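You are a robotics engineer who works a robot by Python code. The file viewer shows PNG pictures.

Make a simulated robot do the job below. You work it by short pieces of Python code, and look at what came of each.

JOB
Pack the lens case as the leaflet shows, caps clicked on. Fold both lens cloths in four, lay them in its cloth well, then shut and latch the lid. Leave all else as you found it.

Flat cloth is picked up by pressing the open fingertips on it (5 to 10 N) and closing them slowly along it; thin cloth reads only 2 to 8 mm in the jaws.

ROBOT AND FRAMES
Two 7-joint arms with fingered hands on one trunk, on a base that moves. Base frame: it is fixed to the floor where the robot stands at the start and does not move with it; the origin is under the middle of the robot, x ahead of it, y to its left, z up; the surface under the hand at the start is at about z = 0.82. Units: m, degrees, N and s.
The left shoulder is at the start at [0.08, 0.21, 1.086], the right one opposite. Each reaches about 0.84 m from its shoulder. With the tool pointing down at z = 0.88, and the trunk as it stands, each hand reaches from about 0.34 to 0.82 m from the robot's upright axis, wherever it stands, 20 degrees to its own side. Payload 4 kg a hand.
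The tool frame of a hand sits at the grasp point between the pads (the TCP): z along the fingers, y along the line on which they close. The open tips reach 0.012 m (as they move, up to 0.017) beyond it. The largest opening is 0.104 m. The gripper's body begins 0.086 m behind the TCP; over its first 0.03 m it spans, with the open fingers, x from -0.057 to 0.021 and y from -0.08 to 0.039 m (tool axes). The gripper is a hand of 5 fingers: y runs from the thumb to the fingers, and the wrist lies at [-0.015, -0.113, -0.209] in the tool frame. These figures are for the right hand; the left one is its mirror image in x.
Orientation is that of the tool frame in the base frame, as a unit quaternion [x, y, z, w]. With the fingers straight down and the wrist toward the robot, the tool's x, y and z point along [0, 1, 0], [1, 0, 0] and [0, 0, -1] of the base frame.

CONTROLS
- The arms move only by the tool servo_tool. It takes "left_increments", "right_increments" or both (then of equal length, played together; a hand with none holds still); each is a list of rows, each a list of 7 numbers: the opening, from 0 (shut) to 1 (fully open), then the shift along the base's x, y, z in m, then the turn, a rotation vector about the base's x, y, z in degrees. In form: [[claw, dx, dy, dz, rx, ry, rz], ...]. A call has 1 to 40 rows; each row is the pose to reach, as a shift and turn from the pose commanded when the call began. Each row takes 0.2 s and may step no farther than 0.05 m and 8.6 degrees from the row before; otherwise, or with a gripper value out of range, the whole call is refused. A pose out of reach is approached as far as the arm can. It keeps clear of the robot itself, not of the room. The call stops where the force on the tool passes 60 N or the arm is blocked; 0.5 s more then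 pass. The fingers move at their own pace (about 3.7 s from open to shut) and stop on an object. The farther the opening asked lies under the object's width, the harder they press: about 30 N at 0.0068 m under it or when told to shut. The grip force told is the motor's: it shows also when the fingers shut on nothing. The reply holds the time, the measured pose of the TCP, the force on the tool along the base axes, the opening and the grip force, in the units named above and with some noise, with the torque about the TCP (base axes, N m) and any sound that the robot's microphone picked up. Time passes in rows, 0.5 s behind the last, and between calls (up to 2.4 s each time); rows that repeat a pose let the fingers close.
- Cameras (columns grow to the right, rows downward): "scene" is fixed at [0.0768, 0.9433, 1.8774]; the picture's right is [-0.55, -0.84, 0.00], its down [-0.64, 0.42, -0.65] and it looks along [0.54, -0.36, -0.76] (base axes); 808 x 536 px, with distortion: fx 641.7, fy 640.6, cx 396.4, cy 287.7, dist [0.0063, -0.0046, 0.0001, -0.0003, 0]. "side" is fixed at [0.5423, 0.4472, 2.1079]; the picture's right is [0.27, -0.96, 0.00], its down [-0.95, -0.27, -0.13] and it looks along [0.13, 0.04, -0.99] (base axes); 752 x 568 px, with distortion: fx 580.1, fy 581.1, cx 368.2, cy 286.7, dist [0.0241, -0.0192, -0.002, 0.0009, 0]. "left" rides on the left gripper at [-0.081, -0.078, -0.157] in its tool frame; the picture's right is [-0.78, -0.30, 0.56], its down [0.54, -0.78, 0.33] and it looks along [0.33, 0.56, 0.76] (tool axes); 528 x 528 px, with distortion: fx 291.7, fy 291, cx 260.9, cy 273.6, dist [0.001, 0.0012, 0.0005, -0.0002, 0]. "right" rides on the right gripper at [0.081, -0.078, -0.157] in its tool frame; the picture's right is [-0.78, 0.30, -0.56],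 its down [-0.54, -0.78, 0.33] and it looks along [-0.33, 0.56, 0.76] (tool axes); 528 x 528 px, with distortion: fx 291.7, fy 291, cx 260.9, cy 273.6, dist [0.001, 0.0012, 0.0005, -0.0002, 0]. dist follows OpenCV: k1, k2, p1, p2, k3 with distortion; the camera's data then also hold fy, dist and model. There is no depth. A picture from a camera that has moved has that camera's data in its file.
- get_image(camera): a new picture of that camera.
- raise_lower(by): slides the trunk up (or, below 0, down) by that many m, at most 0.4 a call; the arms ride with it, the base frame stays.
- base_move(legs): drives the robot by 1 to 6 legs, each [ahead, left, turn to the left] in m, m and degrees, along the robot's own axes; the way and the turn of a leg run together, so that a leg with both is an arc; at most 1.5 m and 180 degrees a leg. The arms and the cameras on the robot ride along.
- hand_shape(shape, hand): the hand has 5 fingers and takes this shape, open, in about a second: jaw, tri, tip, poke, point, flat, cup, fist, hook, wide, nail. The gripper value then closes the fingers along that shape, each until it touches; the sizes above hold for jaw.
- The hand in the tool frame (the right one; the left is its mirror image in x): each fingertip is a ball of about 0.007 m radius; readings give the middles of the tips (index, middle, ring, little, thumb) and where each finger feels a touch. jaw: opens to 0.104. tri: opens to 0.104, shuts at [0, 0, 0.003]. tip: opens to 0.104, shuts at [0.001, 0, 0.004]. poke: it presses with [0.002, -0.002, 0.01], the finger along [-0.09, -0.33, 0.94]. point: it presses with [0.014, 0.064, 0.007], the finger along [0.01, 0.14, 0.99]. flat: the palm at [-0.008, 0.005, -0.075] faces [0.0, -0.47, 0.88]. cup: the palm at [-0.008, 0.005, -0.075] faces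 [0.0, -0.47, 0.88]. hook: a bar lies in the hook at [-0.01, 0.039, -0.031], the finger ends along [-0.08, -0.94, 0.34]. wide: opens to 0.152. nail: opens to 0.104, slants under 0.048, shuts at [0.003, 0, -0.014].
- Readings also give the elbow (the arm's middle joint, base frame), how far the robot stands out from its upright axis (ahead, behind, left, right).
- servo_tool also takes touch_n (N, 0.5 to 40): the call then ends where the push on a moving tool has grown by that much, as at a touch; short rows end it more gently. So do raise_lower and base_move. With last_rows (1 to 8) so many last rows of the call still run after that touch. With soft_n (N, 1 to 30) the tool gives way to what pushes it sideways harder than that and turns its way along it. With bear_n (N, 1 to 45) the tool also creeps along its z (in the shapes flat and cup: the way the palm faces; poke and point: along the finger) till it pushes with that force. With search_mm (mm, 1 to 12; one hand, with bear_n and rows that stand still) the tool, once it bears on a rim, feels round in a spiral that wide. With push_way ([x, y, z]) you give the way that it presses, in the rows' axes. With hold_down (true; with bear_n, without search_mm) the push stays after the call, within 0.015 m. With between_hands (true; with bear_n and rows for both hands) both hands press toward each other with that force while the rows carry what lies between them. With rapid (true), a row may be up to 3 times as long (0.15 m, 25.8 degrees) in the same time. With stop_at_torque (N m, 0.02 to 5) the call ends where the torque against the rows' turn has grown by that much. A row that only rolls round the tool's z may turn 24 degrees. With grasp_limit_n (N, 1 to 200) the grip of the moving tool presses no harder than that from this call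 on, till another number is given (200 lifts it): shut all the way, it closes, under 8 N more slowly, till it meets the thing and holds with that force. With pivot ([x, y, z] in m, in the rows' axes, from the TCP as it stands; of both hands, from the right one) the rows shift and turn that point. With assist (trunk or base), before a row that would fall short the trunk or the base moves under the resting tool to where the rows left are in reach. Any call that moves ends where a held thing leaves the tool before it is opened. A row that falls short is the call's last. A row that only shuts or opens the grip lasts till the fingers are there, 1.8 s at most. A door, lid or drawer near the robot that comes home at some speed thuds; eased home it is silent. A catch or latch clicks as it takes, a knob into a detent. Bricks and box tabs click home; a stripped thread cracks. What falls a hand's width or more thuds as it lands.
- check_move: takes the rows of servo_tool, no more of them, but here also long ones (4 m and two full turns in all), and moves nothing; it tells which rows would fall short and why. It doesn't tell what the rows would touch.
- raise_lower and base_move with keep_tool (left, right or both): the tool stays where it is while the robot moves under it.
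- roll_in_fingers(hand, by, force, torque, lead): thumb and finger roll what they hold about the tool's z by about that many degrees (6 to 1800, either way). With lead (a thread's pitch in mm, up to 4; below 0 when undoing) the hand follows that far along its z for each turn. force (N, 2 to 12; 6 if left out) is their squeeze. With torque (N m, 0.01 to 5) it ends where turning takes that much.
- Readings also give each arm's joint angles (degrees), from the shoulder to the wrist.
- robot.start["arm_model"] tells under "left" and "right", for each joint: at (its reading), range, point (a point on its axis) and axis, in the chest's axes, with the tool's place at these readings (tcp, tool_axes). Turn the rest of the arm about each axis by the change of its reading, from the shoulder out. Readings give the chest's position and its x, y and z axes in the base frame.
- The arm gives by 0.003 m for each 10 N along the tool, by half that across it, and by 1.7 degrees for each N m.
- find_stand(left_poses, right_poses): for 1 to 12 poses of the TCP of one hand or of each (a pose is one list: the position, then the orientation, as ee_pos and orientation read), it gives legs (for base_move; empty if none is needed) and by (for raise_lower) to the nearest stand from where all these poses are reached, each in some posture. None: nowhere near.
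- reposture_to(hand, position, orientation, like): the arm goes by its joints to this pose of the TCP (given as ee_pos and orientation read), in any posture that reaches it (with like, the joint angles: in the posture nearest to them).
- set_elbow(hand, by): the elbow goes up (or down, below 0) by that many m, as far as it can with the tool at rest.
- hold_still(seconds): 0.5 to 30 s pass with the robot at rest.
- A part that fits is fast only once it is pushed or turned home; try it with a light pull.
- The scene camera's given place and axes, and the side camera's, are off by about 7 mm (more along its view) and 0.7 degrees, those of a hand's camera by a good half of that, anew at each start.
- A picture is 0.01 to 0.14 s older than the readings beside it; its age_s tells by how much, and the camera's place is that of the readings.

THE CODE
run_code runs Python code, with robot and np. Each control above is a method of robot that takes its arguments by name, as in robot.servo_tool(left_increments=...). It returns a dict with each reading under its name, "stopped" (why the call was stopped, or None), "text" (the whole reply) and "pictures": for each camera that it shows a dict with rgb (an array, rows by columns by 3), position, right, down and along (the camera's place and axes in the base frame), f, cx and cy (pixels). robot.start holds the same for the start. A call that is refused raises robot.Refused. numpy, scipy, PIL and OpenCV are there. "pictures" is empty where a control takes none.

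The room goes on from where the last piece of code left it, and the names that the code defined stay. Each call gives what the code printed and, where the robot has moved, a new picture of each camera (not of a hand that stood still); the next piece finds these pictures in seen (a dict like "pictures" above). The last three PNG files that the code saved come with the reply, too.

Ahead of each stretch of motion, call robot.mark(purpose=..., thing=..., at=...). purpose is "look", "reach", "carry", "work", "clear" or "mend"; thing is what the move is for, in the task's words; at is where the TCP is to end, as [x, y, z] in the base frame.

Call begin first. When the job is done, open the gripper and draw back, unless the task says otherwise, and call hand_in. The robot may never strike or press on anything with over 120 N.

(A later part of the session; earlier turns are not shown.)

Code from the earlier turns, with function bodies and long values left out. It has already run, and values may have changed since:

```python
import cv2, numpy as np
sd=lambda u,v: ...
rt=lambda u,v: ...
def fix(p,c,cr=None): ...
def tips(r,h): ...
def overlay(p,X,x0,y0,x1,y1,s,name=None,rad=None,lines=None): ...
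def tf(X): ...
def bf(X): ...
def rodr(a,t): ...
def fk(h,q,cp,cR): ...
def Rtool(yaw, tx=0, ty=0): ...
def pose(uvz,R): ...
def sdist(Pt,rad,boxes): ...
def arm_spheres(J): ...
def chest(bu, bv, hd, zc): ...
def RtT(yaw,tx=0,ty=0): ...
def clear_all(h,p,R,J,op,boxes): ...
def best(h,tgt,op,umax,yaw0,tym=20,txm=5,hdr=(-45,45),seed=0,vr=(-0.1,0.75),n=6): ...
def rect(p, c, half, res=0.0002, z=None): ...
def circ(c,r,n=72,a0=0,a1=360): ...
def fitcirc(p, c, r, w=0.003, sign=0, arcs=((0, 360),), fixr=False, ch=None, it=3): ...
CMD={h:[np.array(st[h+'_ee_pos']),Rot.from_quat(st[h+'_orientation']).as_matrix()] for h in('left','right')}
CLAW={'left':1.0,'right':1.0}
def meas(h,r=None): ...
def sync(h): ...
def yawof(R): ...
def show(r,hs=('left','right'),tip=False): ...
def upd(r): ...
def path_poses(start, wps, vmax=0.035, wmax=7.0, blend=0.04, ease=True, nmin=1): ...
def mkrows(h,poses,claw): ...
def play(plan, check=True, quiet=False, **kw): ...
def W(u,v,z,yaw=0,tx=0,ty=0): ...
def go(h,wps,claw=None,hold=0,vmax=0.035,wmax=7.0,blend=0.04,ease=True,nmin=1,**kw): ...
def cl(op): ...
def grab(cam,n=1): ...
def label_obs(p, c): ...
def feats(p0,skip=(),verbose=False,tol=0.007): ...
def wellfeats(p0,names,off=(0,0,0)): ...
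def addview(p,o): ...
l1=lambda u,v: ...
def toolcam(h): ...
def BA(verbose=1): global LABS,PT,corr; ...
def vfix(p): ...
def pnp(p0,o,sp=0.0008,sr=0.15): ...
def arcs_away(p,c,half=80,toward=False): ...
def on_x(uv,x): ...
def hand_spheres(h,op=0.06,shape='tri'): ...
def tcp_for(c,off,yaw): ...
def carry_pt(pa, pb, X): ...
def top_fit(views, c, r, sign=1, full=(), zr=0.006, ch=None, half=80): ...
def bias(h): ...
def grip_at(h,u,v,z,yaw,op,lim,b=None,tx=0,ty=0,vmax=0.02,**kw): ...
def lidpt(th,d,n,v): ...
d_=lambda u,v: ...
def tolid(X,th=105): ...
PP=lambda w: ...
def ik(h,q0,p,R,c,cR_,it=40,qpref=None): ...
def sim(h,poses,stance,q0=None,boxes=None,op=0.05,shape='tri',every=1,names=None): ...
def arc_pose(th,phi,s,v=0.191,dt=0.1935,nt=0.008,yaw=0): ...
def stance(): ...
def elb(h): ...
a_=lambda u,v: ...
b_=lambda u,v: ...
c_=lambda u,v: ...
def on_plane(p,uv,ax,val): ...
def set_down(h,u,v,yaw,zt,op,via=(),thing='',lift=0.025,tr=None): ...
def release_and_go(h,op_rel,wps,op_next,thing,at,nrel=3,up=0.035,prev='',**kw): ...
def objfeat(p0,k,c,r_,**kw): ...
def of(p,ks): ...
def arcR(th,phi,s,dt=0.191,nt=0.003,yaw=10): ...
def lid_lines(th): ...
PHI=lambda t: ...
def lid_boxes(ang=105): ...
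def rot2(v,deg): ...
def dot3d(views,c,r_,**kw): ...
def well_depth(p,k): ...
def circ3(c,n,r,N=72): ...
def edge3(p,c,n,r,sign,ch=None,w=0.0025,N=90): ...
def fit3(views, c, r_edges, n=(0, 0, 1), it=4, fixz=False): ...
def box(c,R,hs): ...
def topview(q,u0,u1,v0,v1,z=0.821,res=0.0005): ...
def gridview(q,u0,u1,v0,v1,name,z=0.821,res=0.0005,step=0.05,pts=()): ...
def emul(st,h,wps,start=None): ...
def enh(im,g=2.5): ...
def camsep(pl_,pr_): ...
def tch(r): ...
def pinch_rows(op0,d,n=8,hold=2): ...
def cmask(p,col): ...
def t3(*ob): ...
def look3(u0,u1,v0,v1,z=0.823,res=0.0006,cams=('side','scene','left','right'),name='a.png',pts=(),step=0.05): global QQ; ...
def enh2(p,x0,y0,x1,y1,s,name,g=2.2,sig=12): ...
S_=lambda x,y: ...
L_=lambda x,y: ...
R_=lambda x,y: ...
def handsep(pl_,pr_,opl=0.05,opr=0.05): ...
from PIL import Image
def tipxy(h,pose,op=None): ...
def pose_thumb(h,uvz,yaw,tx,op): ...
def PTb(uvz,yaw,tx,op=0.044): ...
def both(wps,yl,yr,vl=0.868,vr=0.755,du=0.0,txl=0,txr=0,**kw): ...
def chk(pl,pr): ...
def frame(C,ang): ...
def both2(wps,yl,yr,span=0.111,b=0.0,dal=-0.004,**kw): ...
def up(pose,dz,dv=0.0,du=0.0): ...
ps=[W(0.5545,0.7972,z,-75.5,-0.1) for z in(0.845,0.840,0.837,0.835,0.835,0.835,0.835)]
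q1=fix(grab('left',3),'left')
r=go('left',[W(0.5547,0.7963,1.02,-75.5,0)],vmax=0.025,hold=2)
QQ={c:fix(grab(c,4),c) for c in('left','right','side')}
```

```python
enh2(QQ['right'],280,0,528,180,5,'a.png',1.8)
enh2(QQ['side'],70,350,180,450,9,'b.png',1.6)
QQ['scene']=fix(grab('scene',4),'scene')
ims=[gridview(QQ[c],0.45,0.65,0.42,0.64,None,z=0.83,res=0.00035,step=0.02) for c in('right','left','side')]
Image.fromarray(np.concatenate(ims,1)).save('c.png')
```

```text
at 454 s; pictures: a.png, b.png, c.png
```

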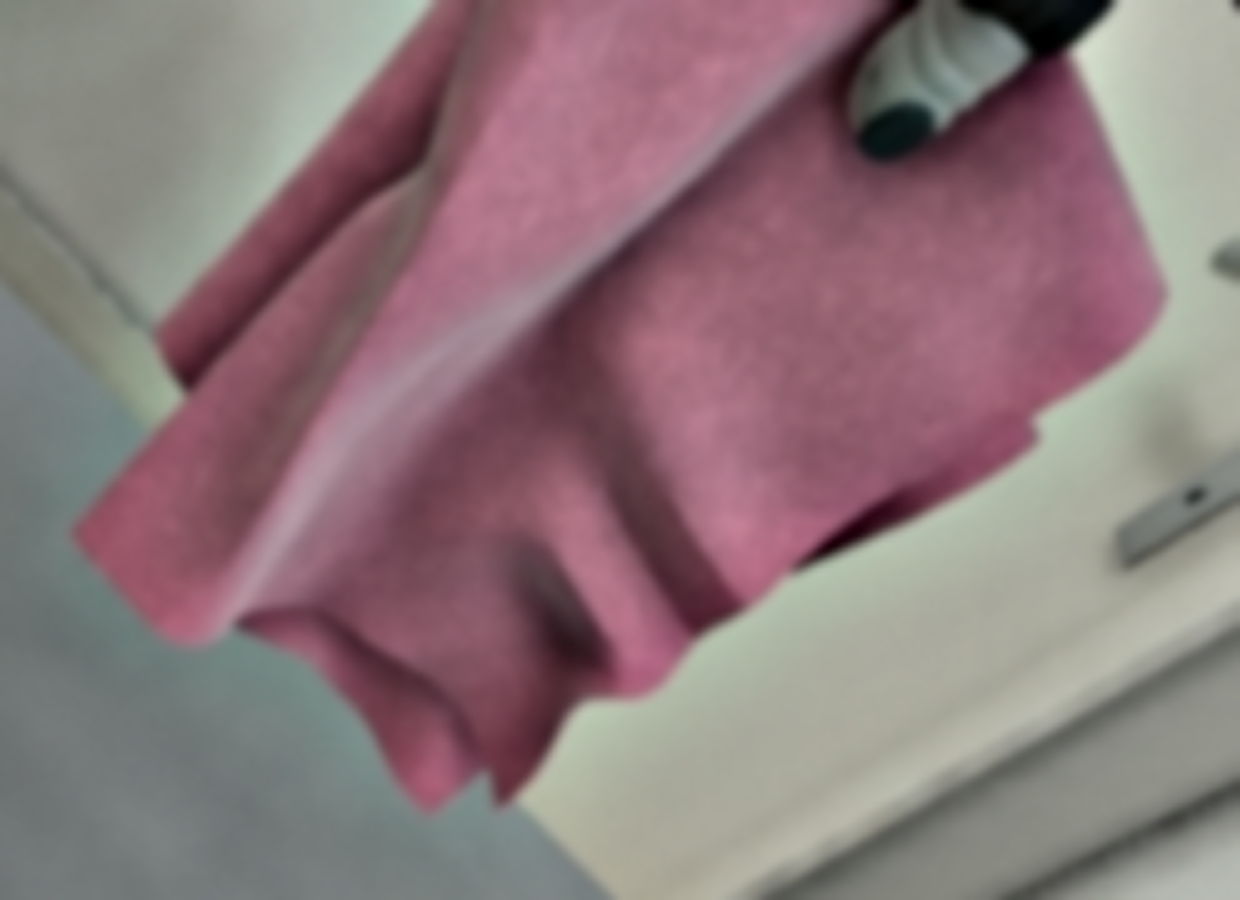

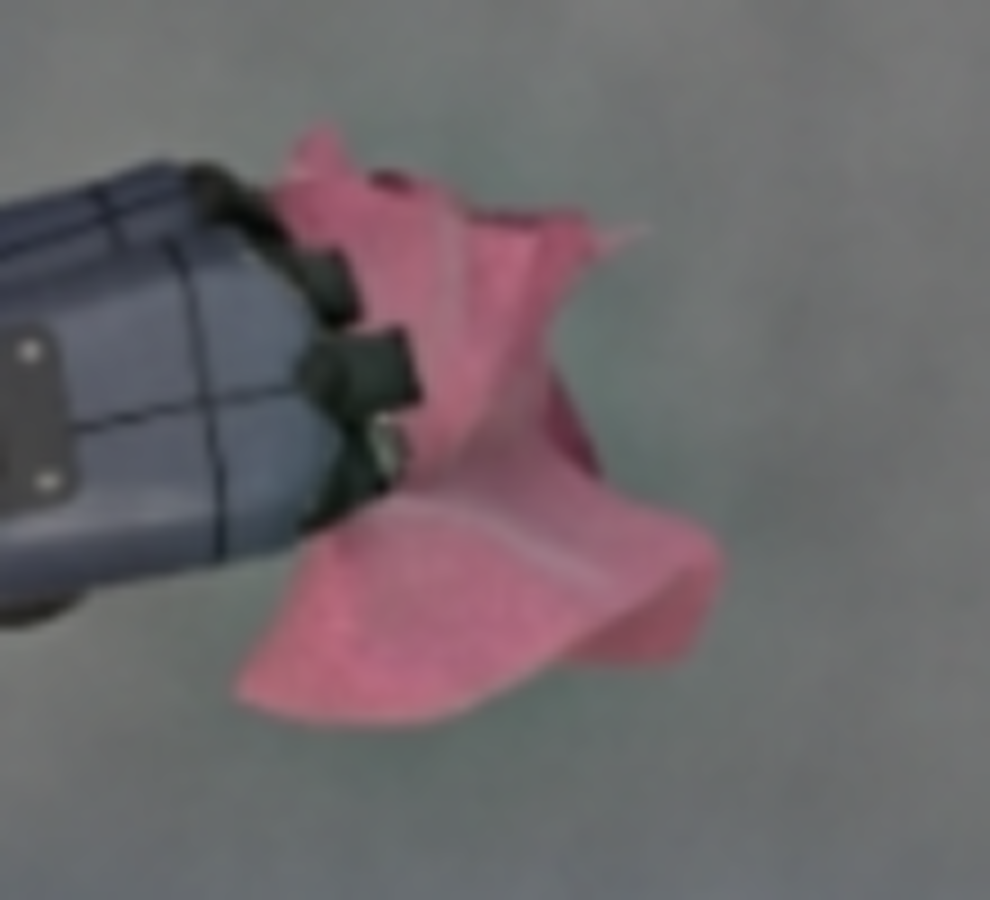

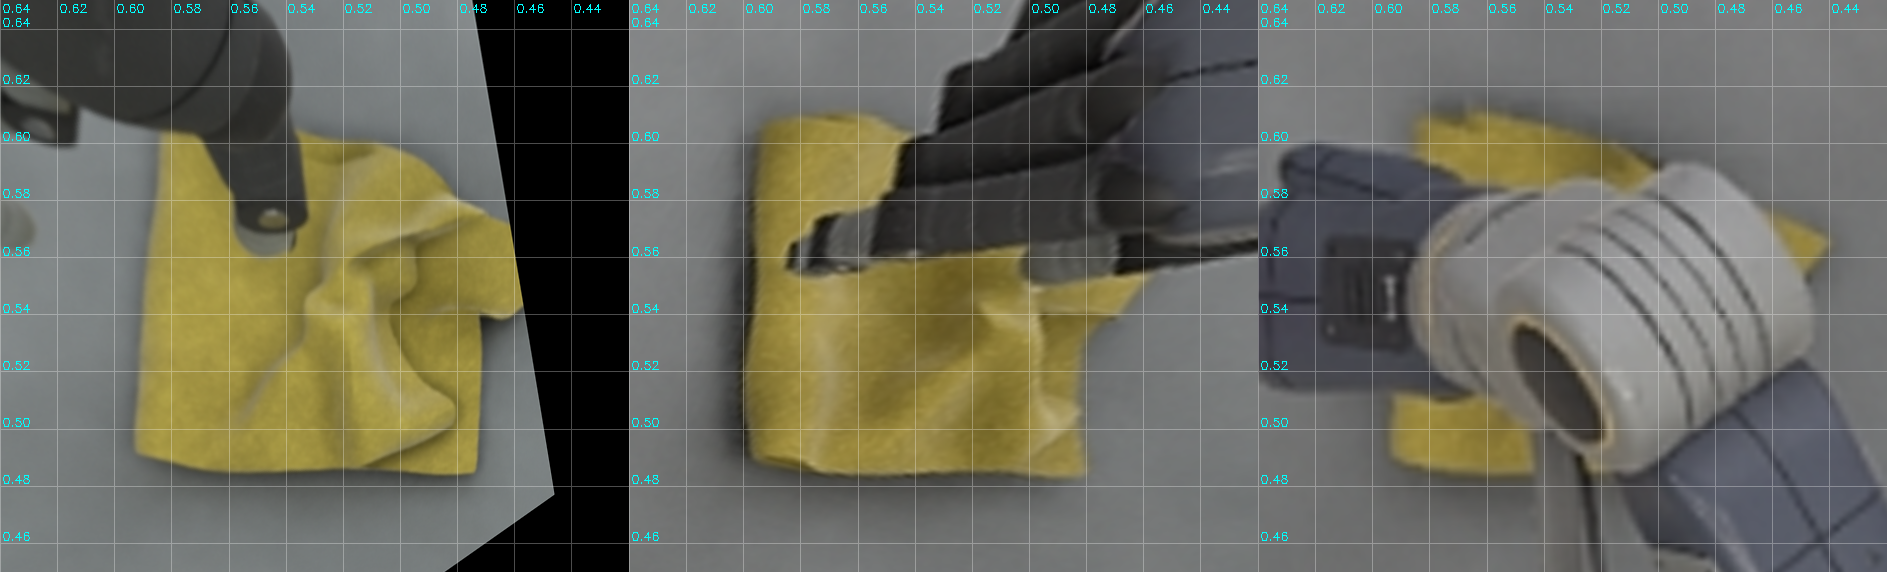

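```python
robot.mark(purpose='reach',thing='yellow lens cloth',at=[float(x) for x in bf([0.548,0.584,0.834])])
ps=path_poses(CMD['right'],[W(0.548,0.5848,0.862,86,2.0),W(0.548,0.5848,0.846,86,2.0)],vmax=0.012,blend=0.005)
r=play({'right':(ps,cl(0.036))})
print(np.round([tf(x) for x in tips(r,'right')[[0,4]]],4))
ps=[W(0.548,0.5848,z,86,2.0) for z in(0.842,0.839,0.838,0.838,0.838)]
r=play({'right':(ps,None)},bear_n=6)
print(np.round([tf(x) for x in tips(r,'right')[[0,4]]],4)); print([l for l in r['text'].split('\n') if 'touch' in l])
QQ={c:fix(grab(c,4),c) for c in('left','right')}
enh2(QQ['right'],60,200,360,500,4,'a.png',1.5)
enh2(QQ['left'],260,130,390,260,8,'b.png',1.5)
```

```text
t 455.4 stopped: None
  right uvz [0.5472 0.5835 0.8414] cmd [0.548  0.5848 0.846 ] yaw 86.4 z [-0.007 -0.029 -1.   ] F [ 0.1 -0.3 -1.2] T [0.12, 0.07, 0.25] open 0.0338 grip 0.1 q [47.7, 40.3, -70.9, 89.0, 68.9, -83.1, -58.7]
  | right joints allow a turn about the tool's z of: [140.0, -140.0]
[[0.5489 0.6086 0.8367]
 [0.5455 0.557  0.8391]]
t 456.6 stopped: None
  right uvz [0.5477 0.5841 0.8327] cmd [0.5477 0.5841 0.8327] yaw 86.6 z [-0.004 -0.026 -1.   ] F [-0.8 -0.8  7.1] T [0.25, -0.04, 0.14] open 0.0361 grip 0.0 q [47.9, 39.3, -71.2, 87.9, 68.3, -82.2, -60.1]
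  | left_mean force: [-1.7, -1.17, -1.32]
  | right_mean force: [-0.48, -0.86, 8.56]
  | right joints allow a turn about the tool's z of: [140.0, -140.0]
[[0.5493 0.6087 0.828 ]
 [0.5461 0.5576 0.8303]]
['right_touch: [[0.0031, 0.0255, 0.0112], -, -, -, -]']
at 457 s; pictures: scene, right, side, a.png, b.png
```

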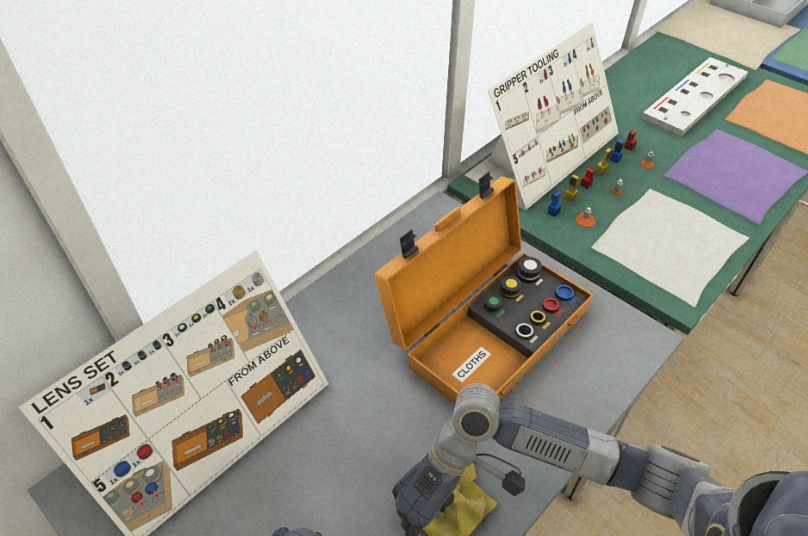

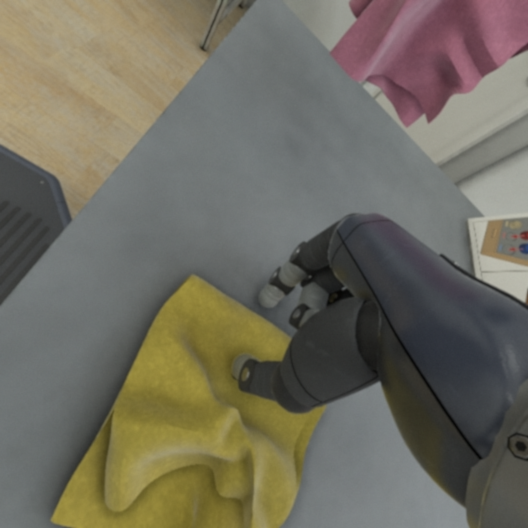

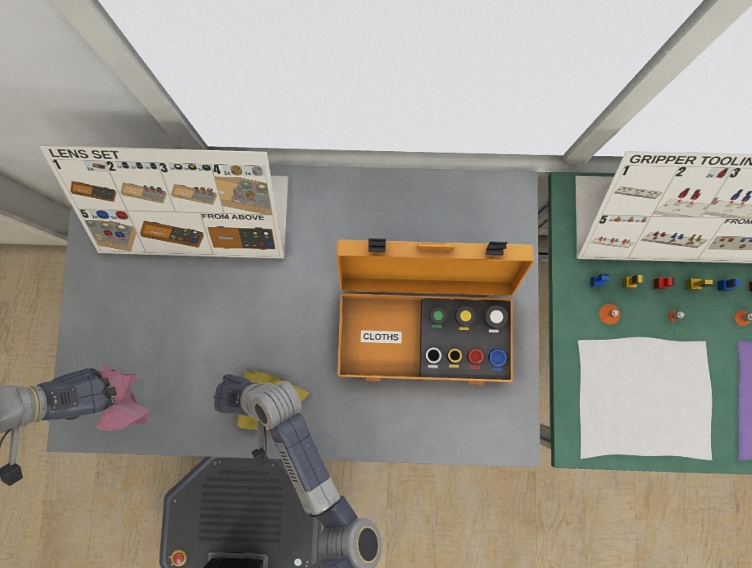

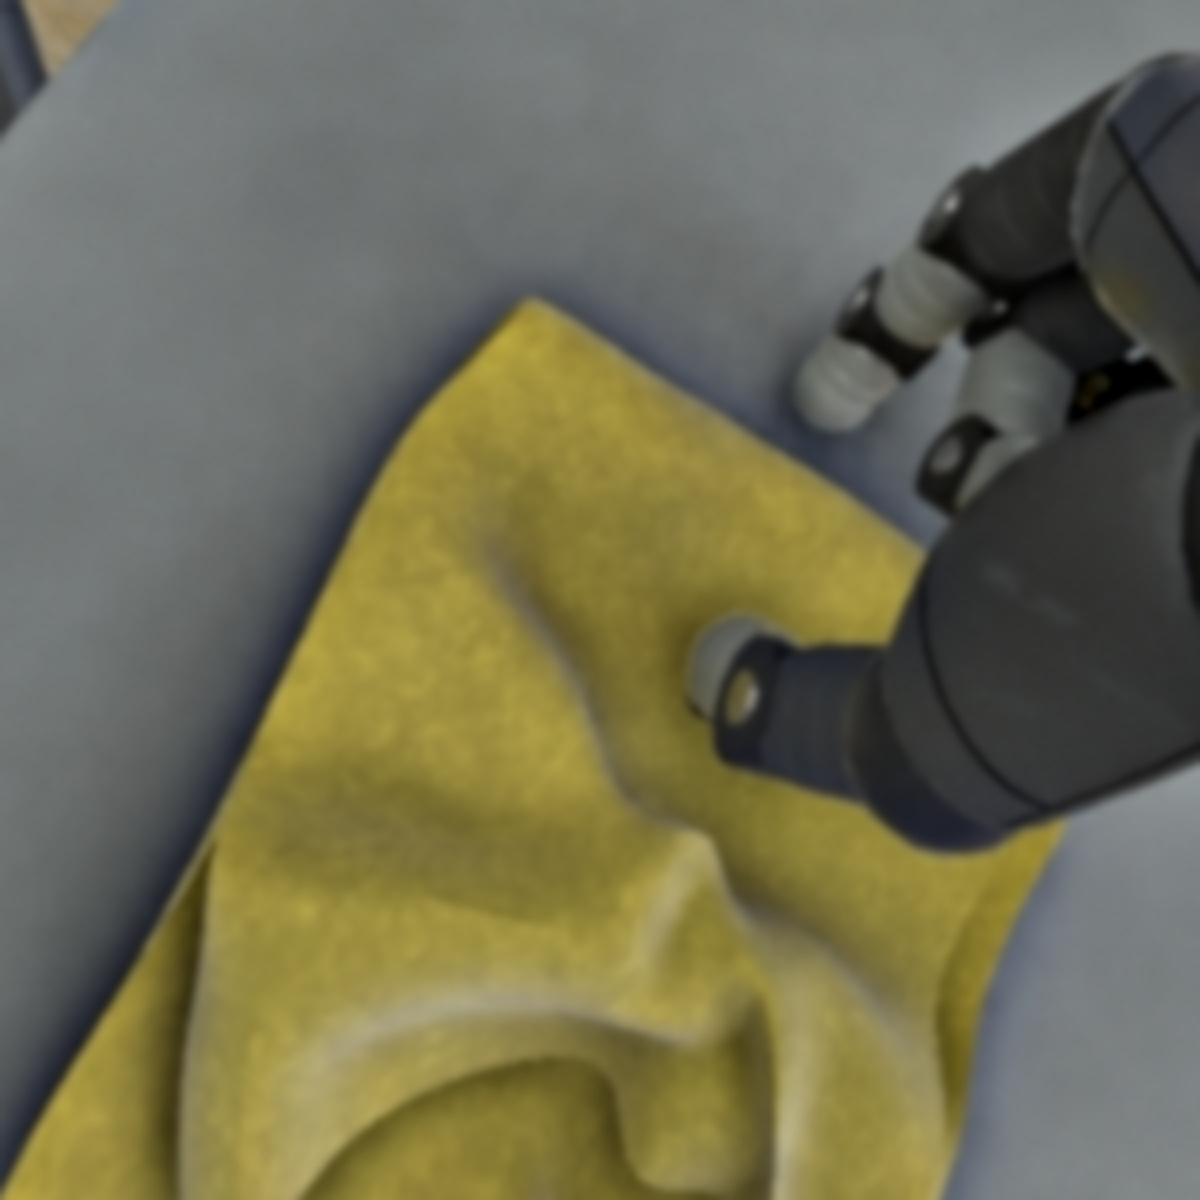

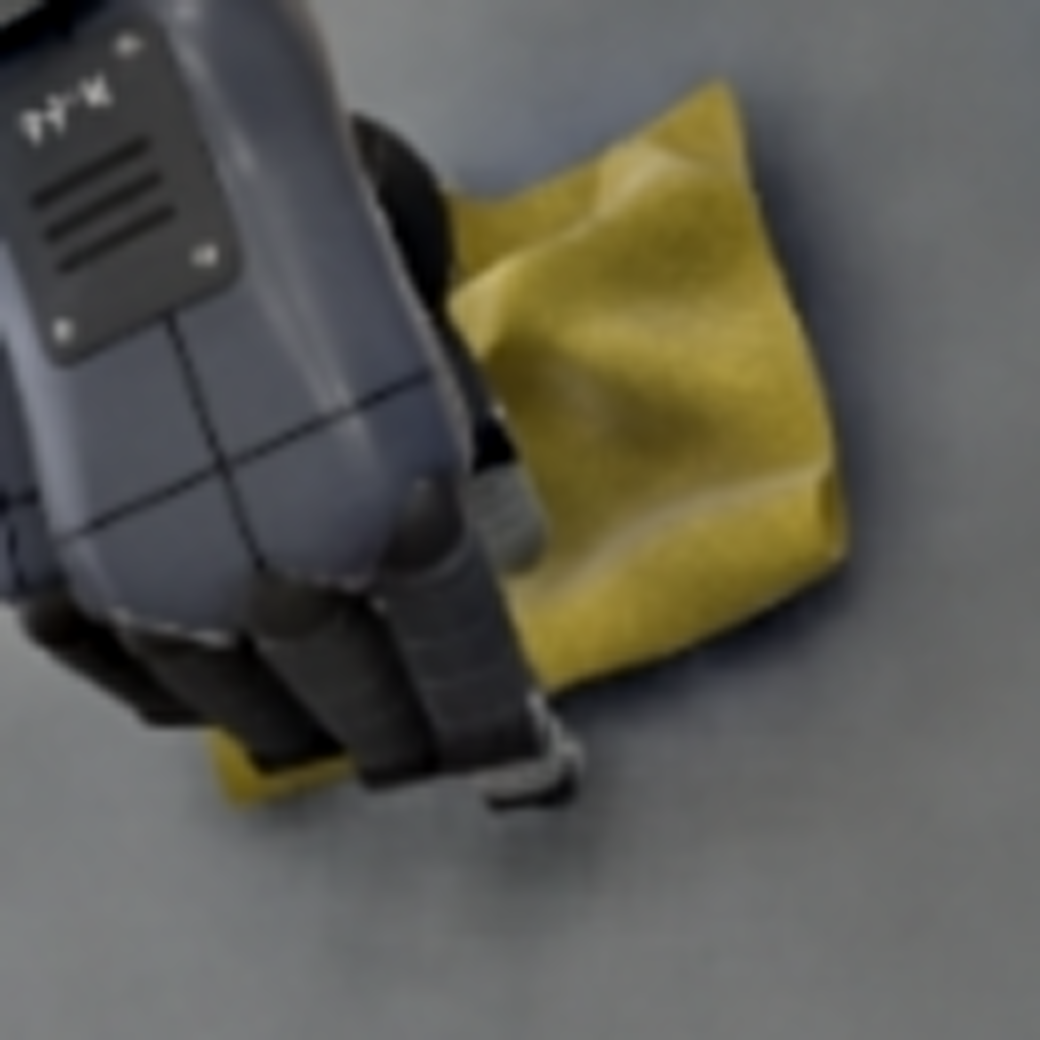

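```python
r=upd(robot.servo_tool(right_increments=[[0]*7]*3,bear_n=6,grasp_limit_n=12)); CLAW['right']=0; sync('right'); show(r,['right'])
print(np.round([tf(x) for x in tips(r,'right')[[0,4]]],4))
q1=fix(grab('right',3),'right'); q2=fix(grab('left',3),'left')
robot.mark(purpose='carry',thing='yellow lens cloth',at=[float(x) for x in bf([0.548,0.575,0.875])])
r=go('right',[W(0.5477,0.578,0.878,86,0)],vmax=0.012)
print(np.round([tf(x) for x in tips(r,'right')[[0,4]]],4))
QQ={c:fix(grab(c,4),c) for c in('left','right')}
Image.fromarray(np.hstack([q1['rgb'][200:528,30:400],QQ['right']['rgb'][200:528,30:400]])).resize((1850,820),Image.LANCZOS).save('a.png')
Image.fromarray(np.hstack([q2['rgb'][110:260,240:400],QQ['left']['rgb'][110:260,240:400]])).resize((1600,750),Image.LANCZOS).save('b.png')
```

```text
t 459.7 stopped: None
  right uvz [0.5477 0.5843 0.8336] cmd [0.5477 0.5843 0.8336] yaw 86.4 z [-0.003 -0.03  -1.   ] F [ 0.2 -0.6  6.2] T [0.21, 0.0, 0.14] open 0.0 grip 11.7 q [47.8, 39.4, -71.2, 88.2, 68.0, -82.2, -59.7]
  | left_mean force: [-1.88, -0.82, -1.2]
  | right_mean force: [-0.23, 0.35, 5.63]
  | right joints allow a turn about the tool's z of: [140.0, -140.0]
[[0.5459 0.5909 0.8281]
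 [0.5467 0.5767 0.8303]]
t 461.9 stopped: None
  right uvz [0.5472 0.5777 0.8738] cmd [0.5477 0.578  0.878 ] yaw 86.0 z [-0.003 -0.004 -1.   ] F [-1.   0.1 -3.7] T [0.32, 0.01, -0.09] open 0.0 grip 11.4 q [48.3, 42.0, -67.6, 92.1, 71.5, -86.5, -56.5]
  | right joints allow a turn about the tool's z of: [130.0, -140.0]
[[0.5455 0.5845 0.8685]
 [0.5462 0.5702 0.8703]]
at 462 s; pictures: scene, right, side, a.png, b.png
```

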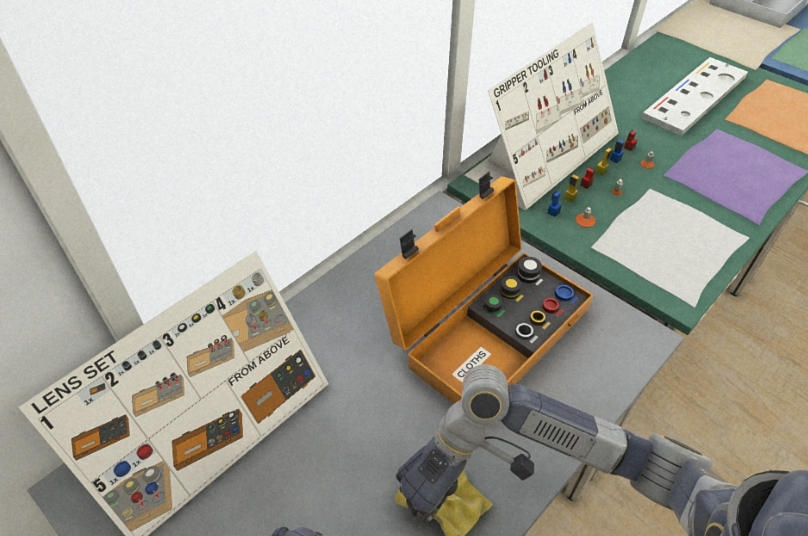

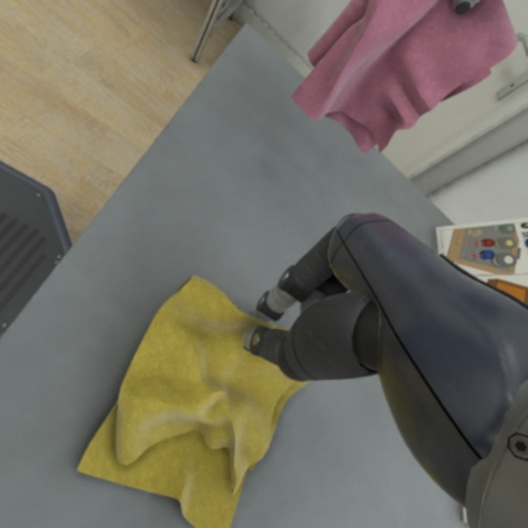

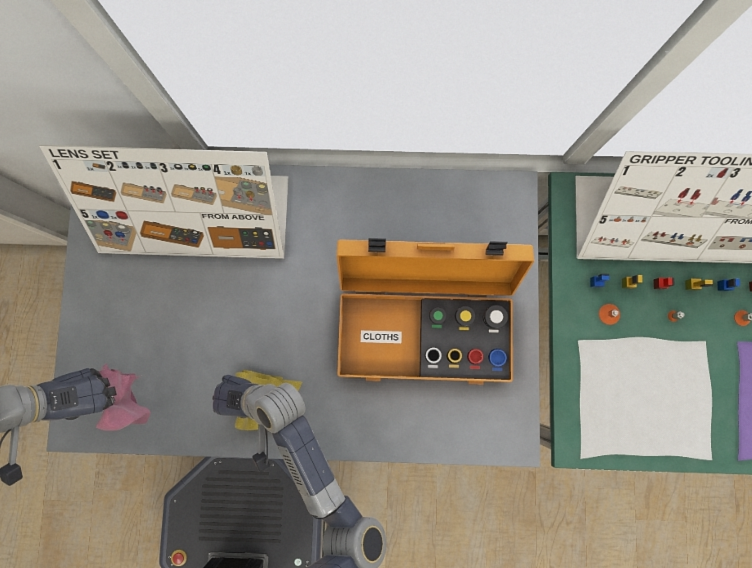

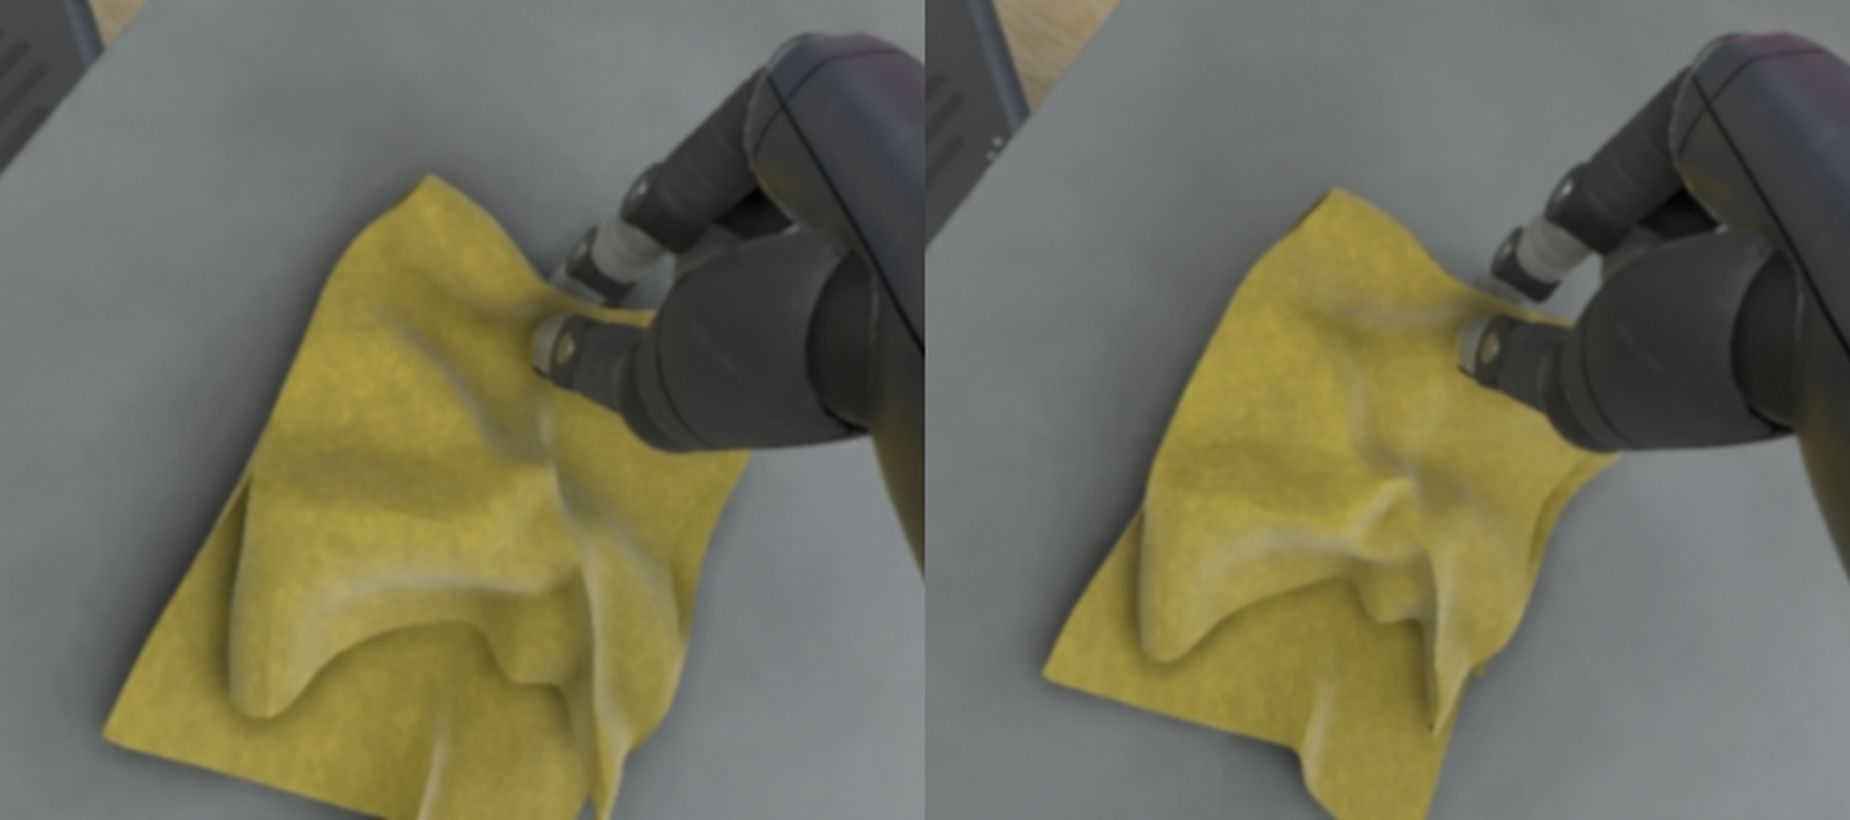

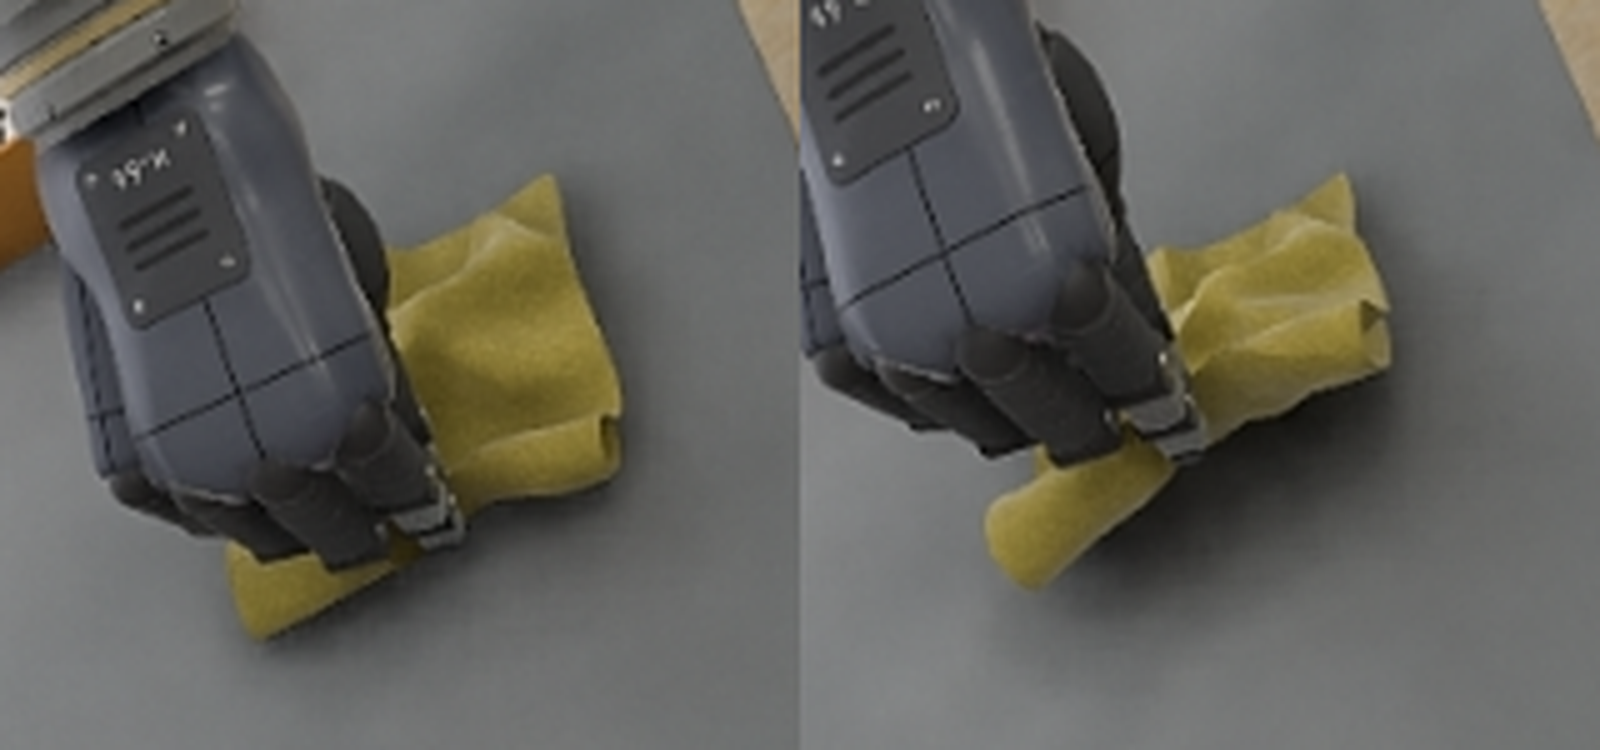

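```python
robot.mark(purpose='carry',thing='yellow lens cloth',at=[float(x) for x in bf([0.55,0.55,1.02])])
pr=path_poses(CMD['right'],[W(0.55,0.55,1.02,78,0)],vmax=0.025)
print(robot.check_move(right_increments=mkrows('right',pr,0))['text'].split('\n')[0])
r=play({'right':(pr+pr[-1:]*2,0)})
QQ={c:fix(grab(c,4),c) for c in('left','right','side','scene')}
Image.fromarray(np.hstack([QQ['left']['rgb'],QQ['right']['rgb']])).resize((1900,950),Image.LANCZOS).save('b.png')
```

```text
every row is in reach
t 464.0 stopped: None
  right uvz [0.5498 0.5497 1.0161] cmd [0.55 0.55 1.02] yaw 77.8 z [ 0.001 -0.004 -1.   ] F [-0.9 -0.5 -2.5] T [0.15, -0.04, -0.09] open 0.0 grip 12.3 q [46.7, 58.0, -54.5, 100.3, 83.2, -96.8, -36.1]
  | left_mean force: [-1.77, -0.9, -1.24]
  | right_mean force: [-0.82, -0.89, -2.73]
  | right joints allow a turn about the tool's z of: [190.0, -150.0]
at 465 s; pictures: scene, right, side, b.png
```

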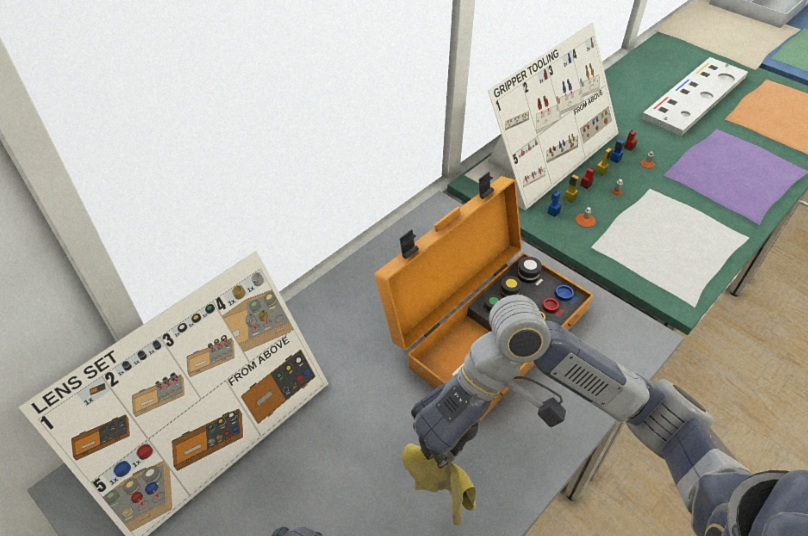

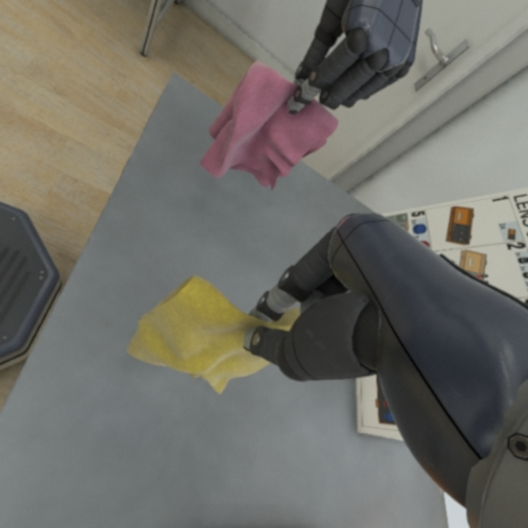

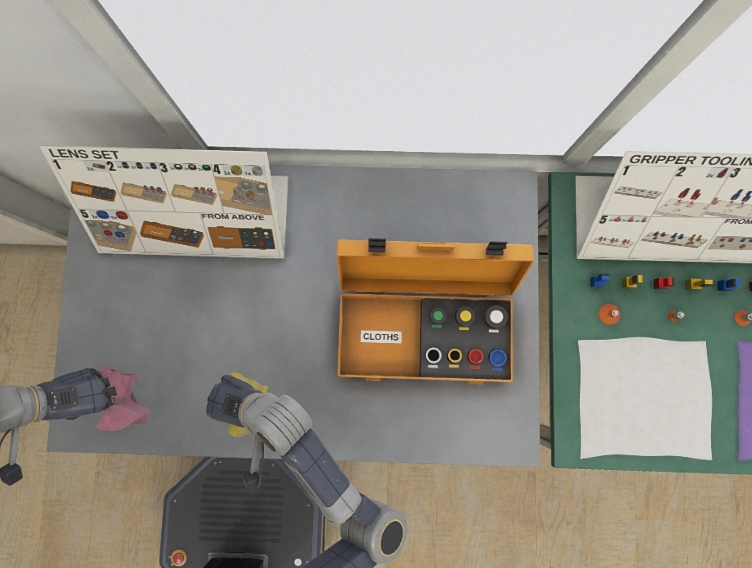

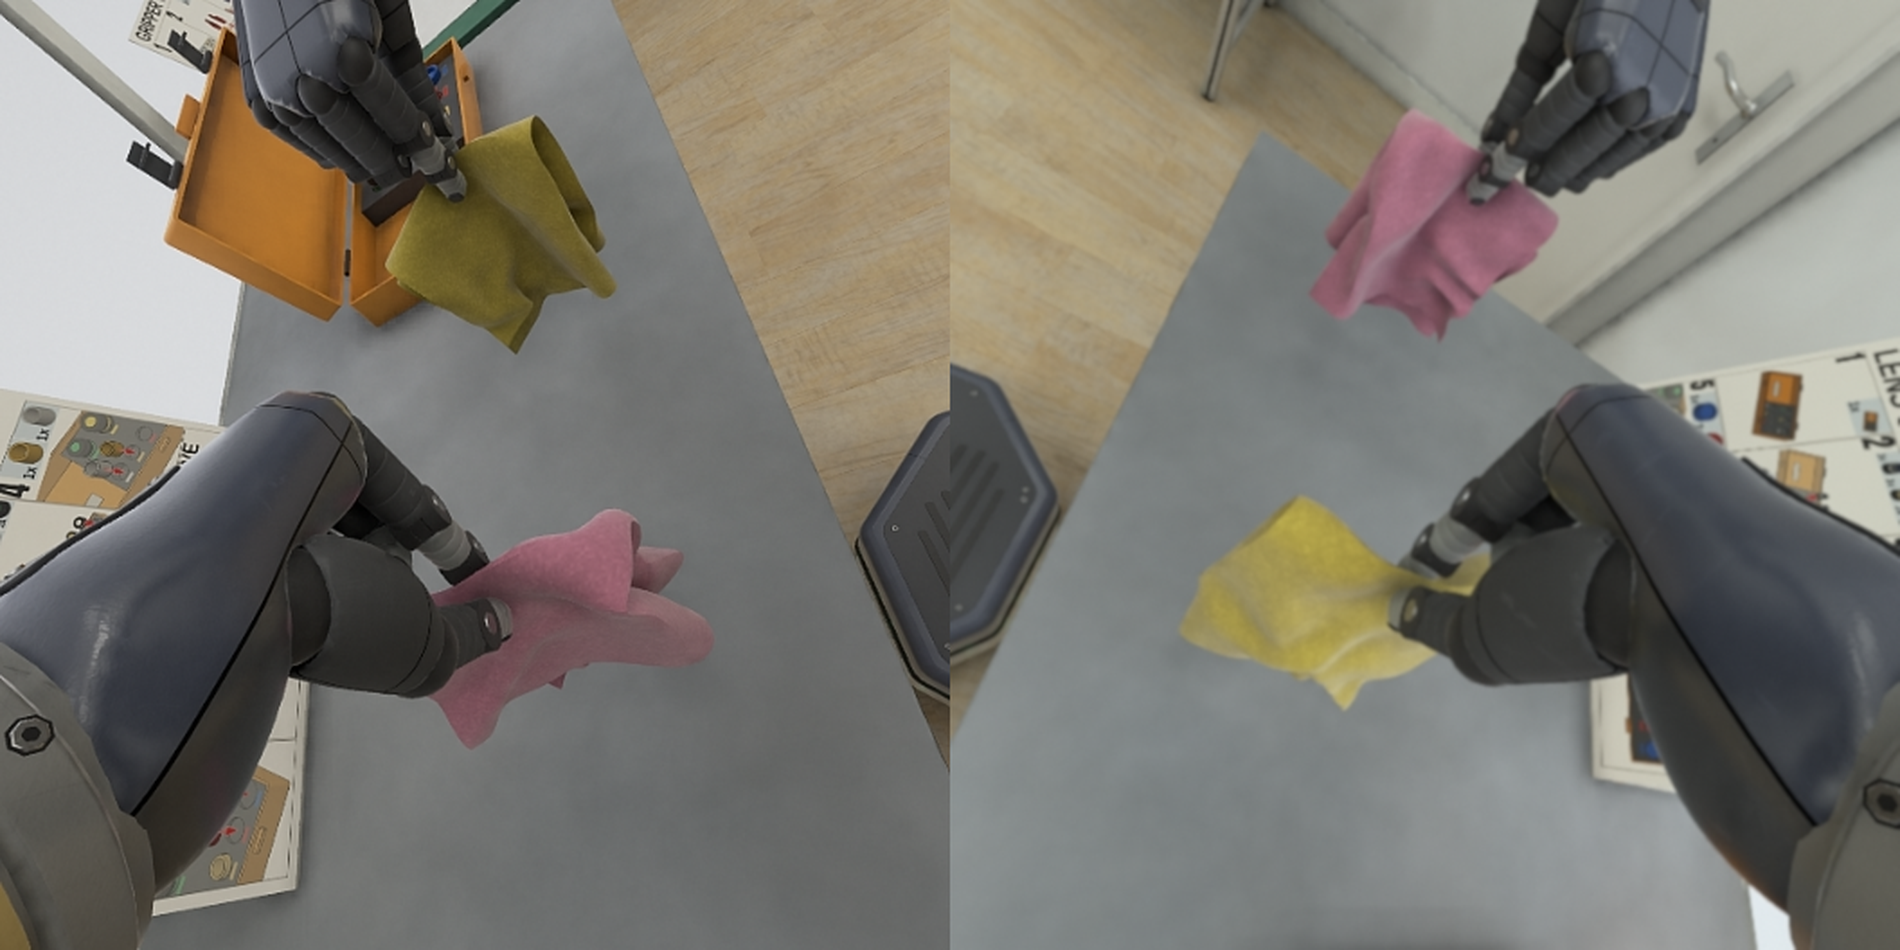

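```python
enh2(QQ['left'],205,50,355,205,7,'a.png',1.8)
enh2(QQ['right'],190,50,350,200,7,'b.png',1.8)
enh2(QQ['scene'],385,420,495,536,9,'c.png',1.8)
```

```text
at 465 s; pictures: a.png, b.png, c.png
```

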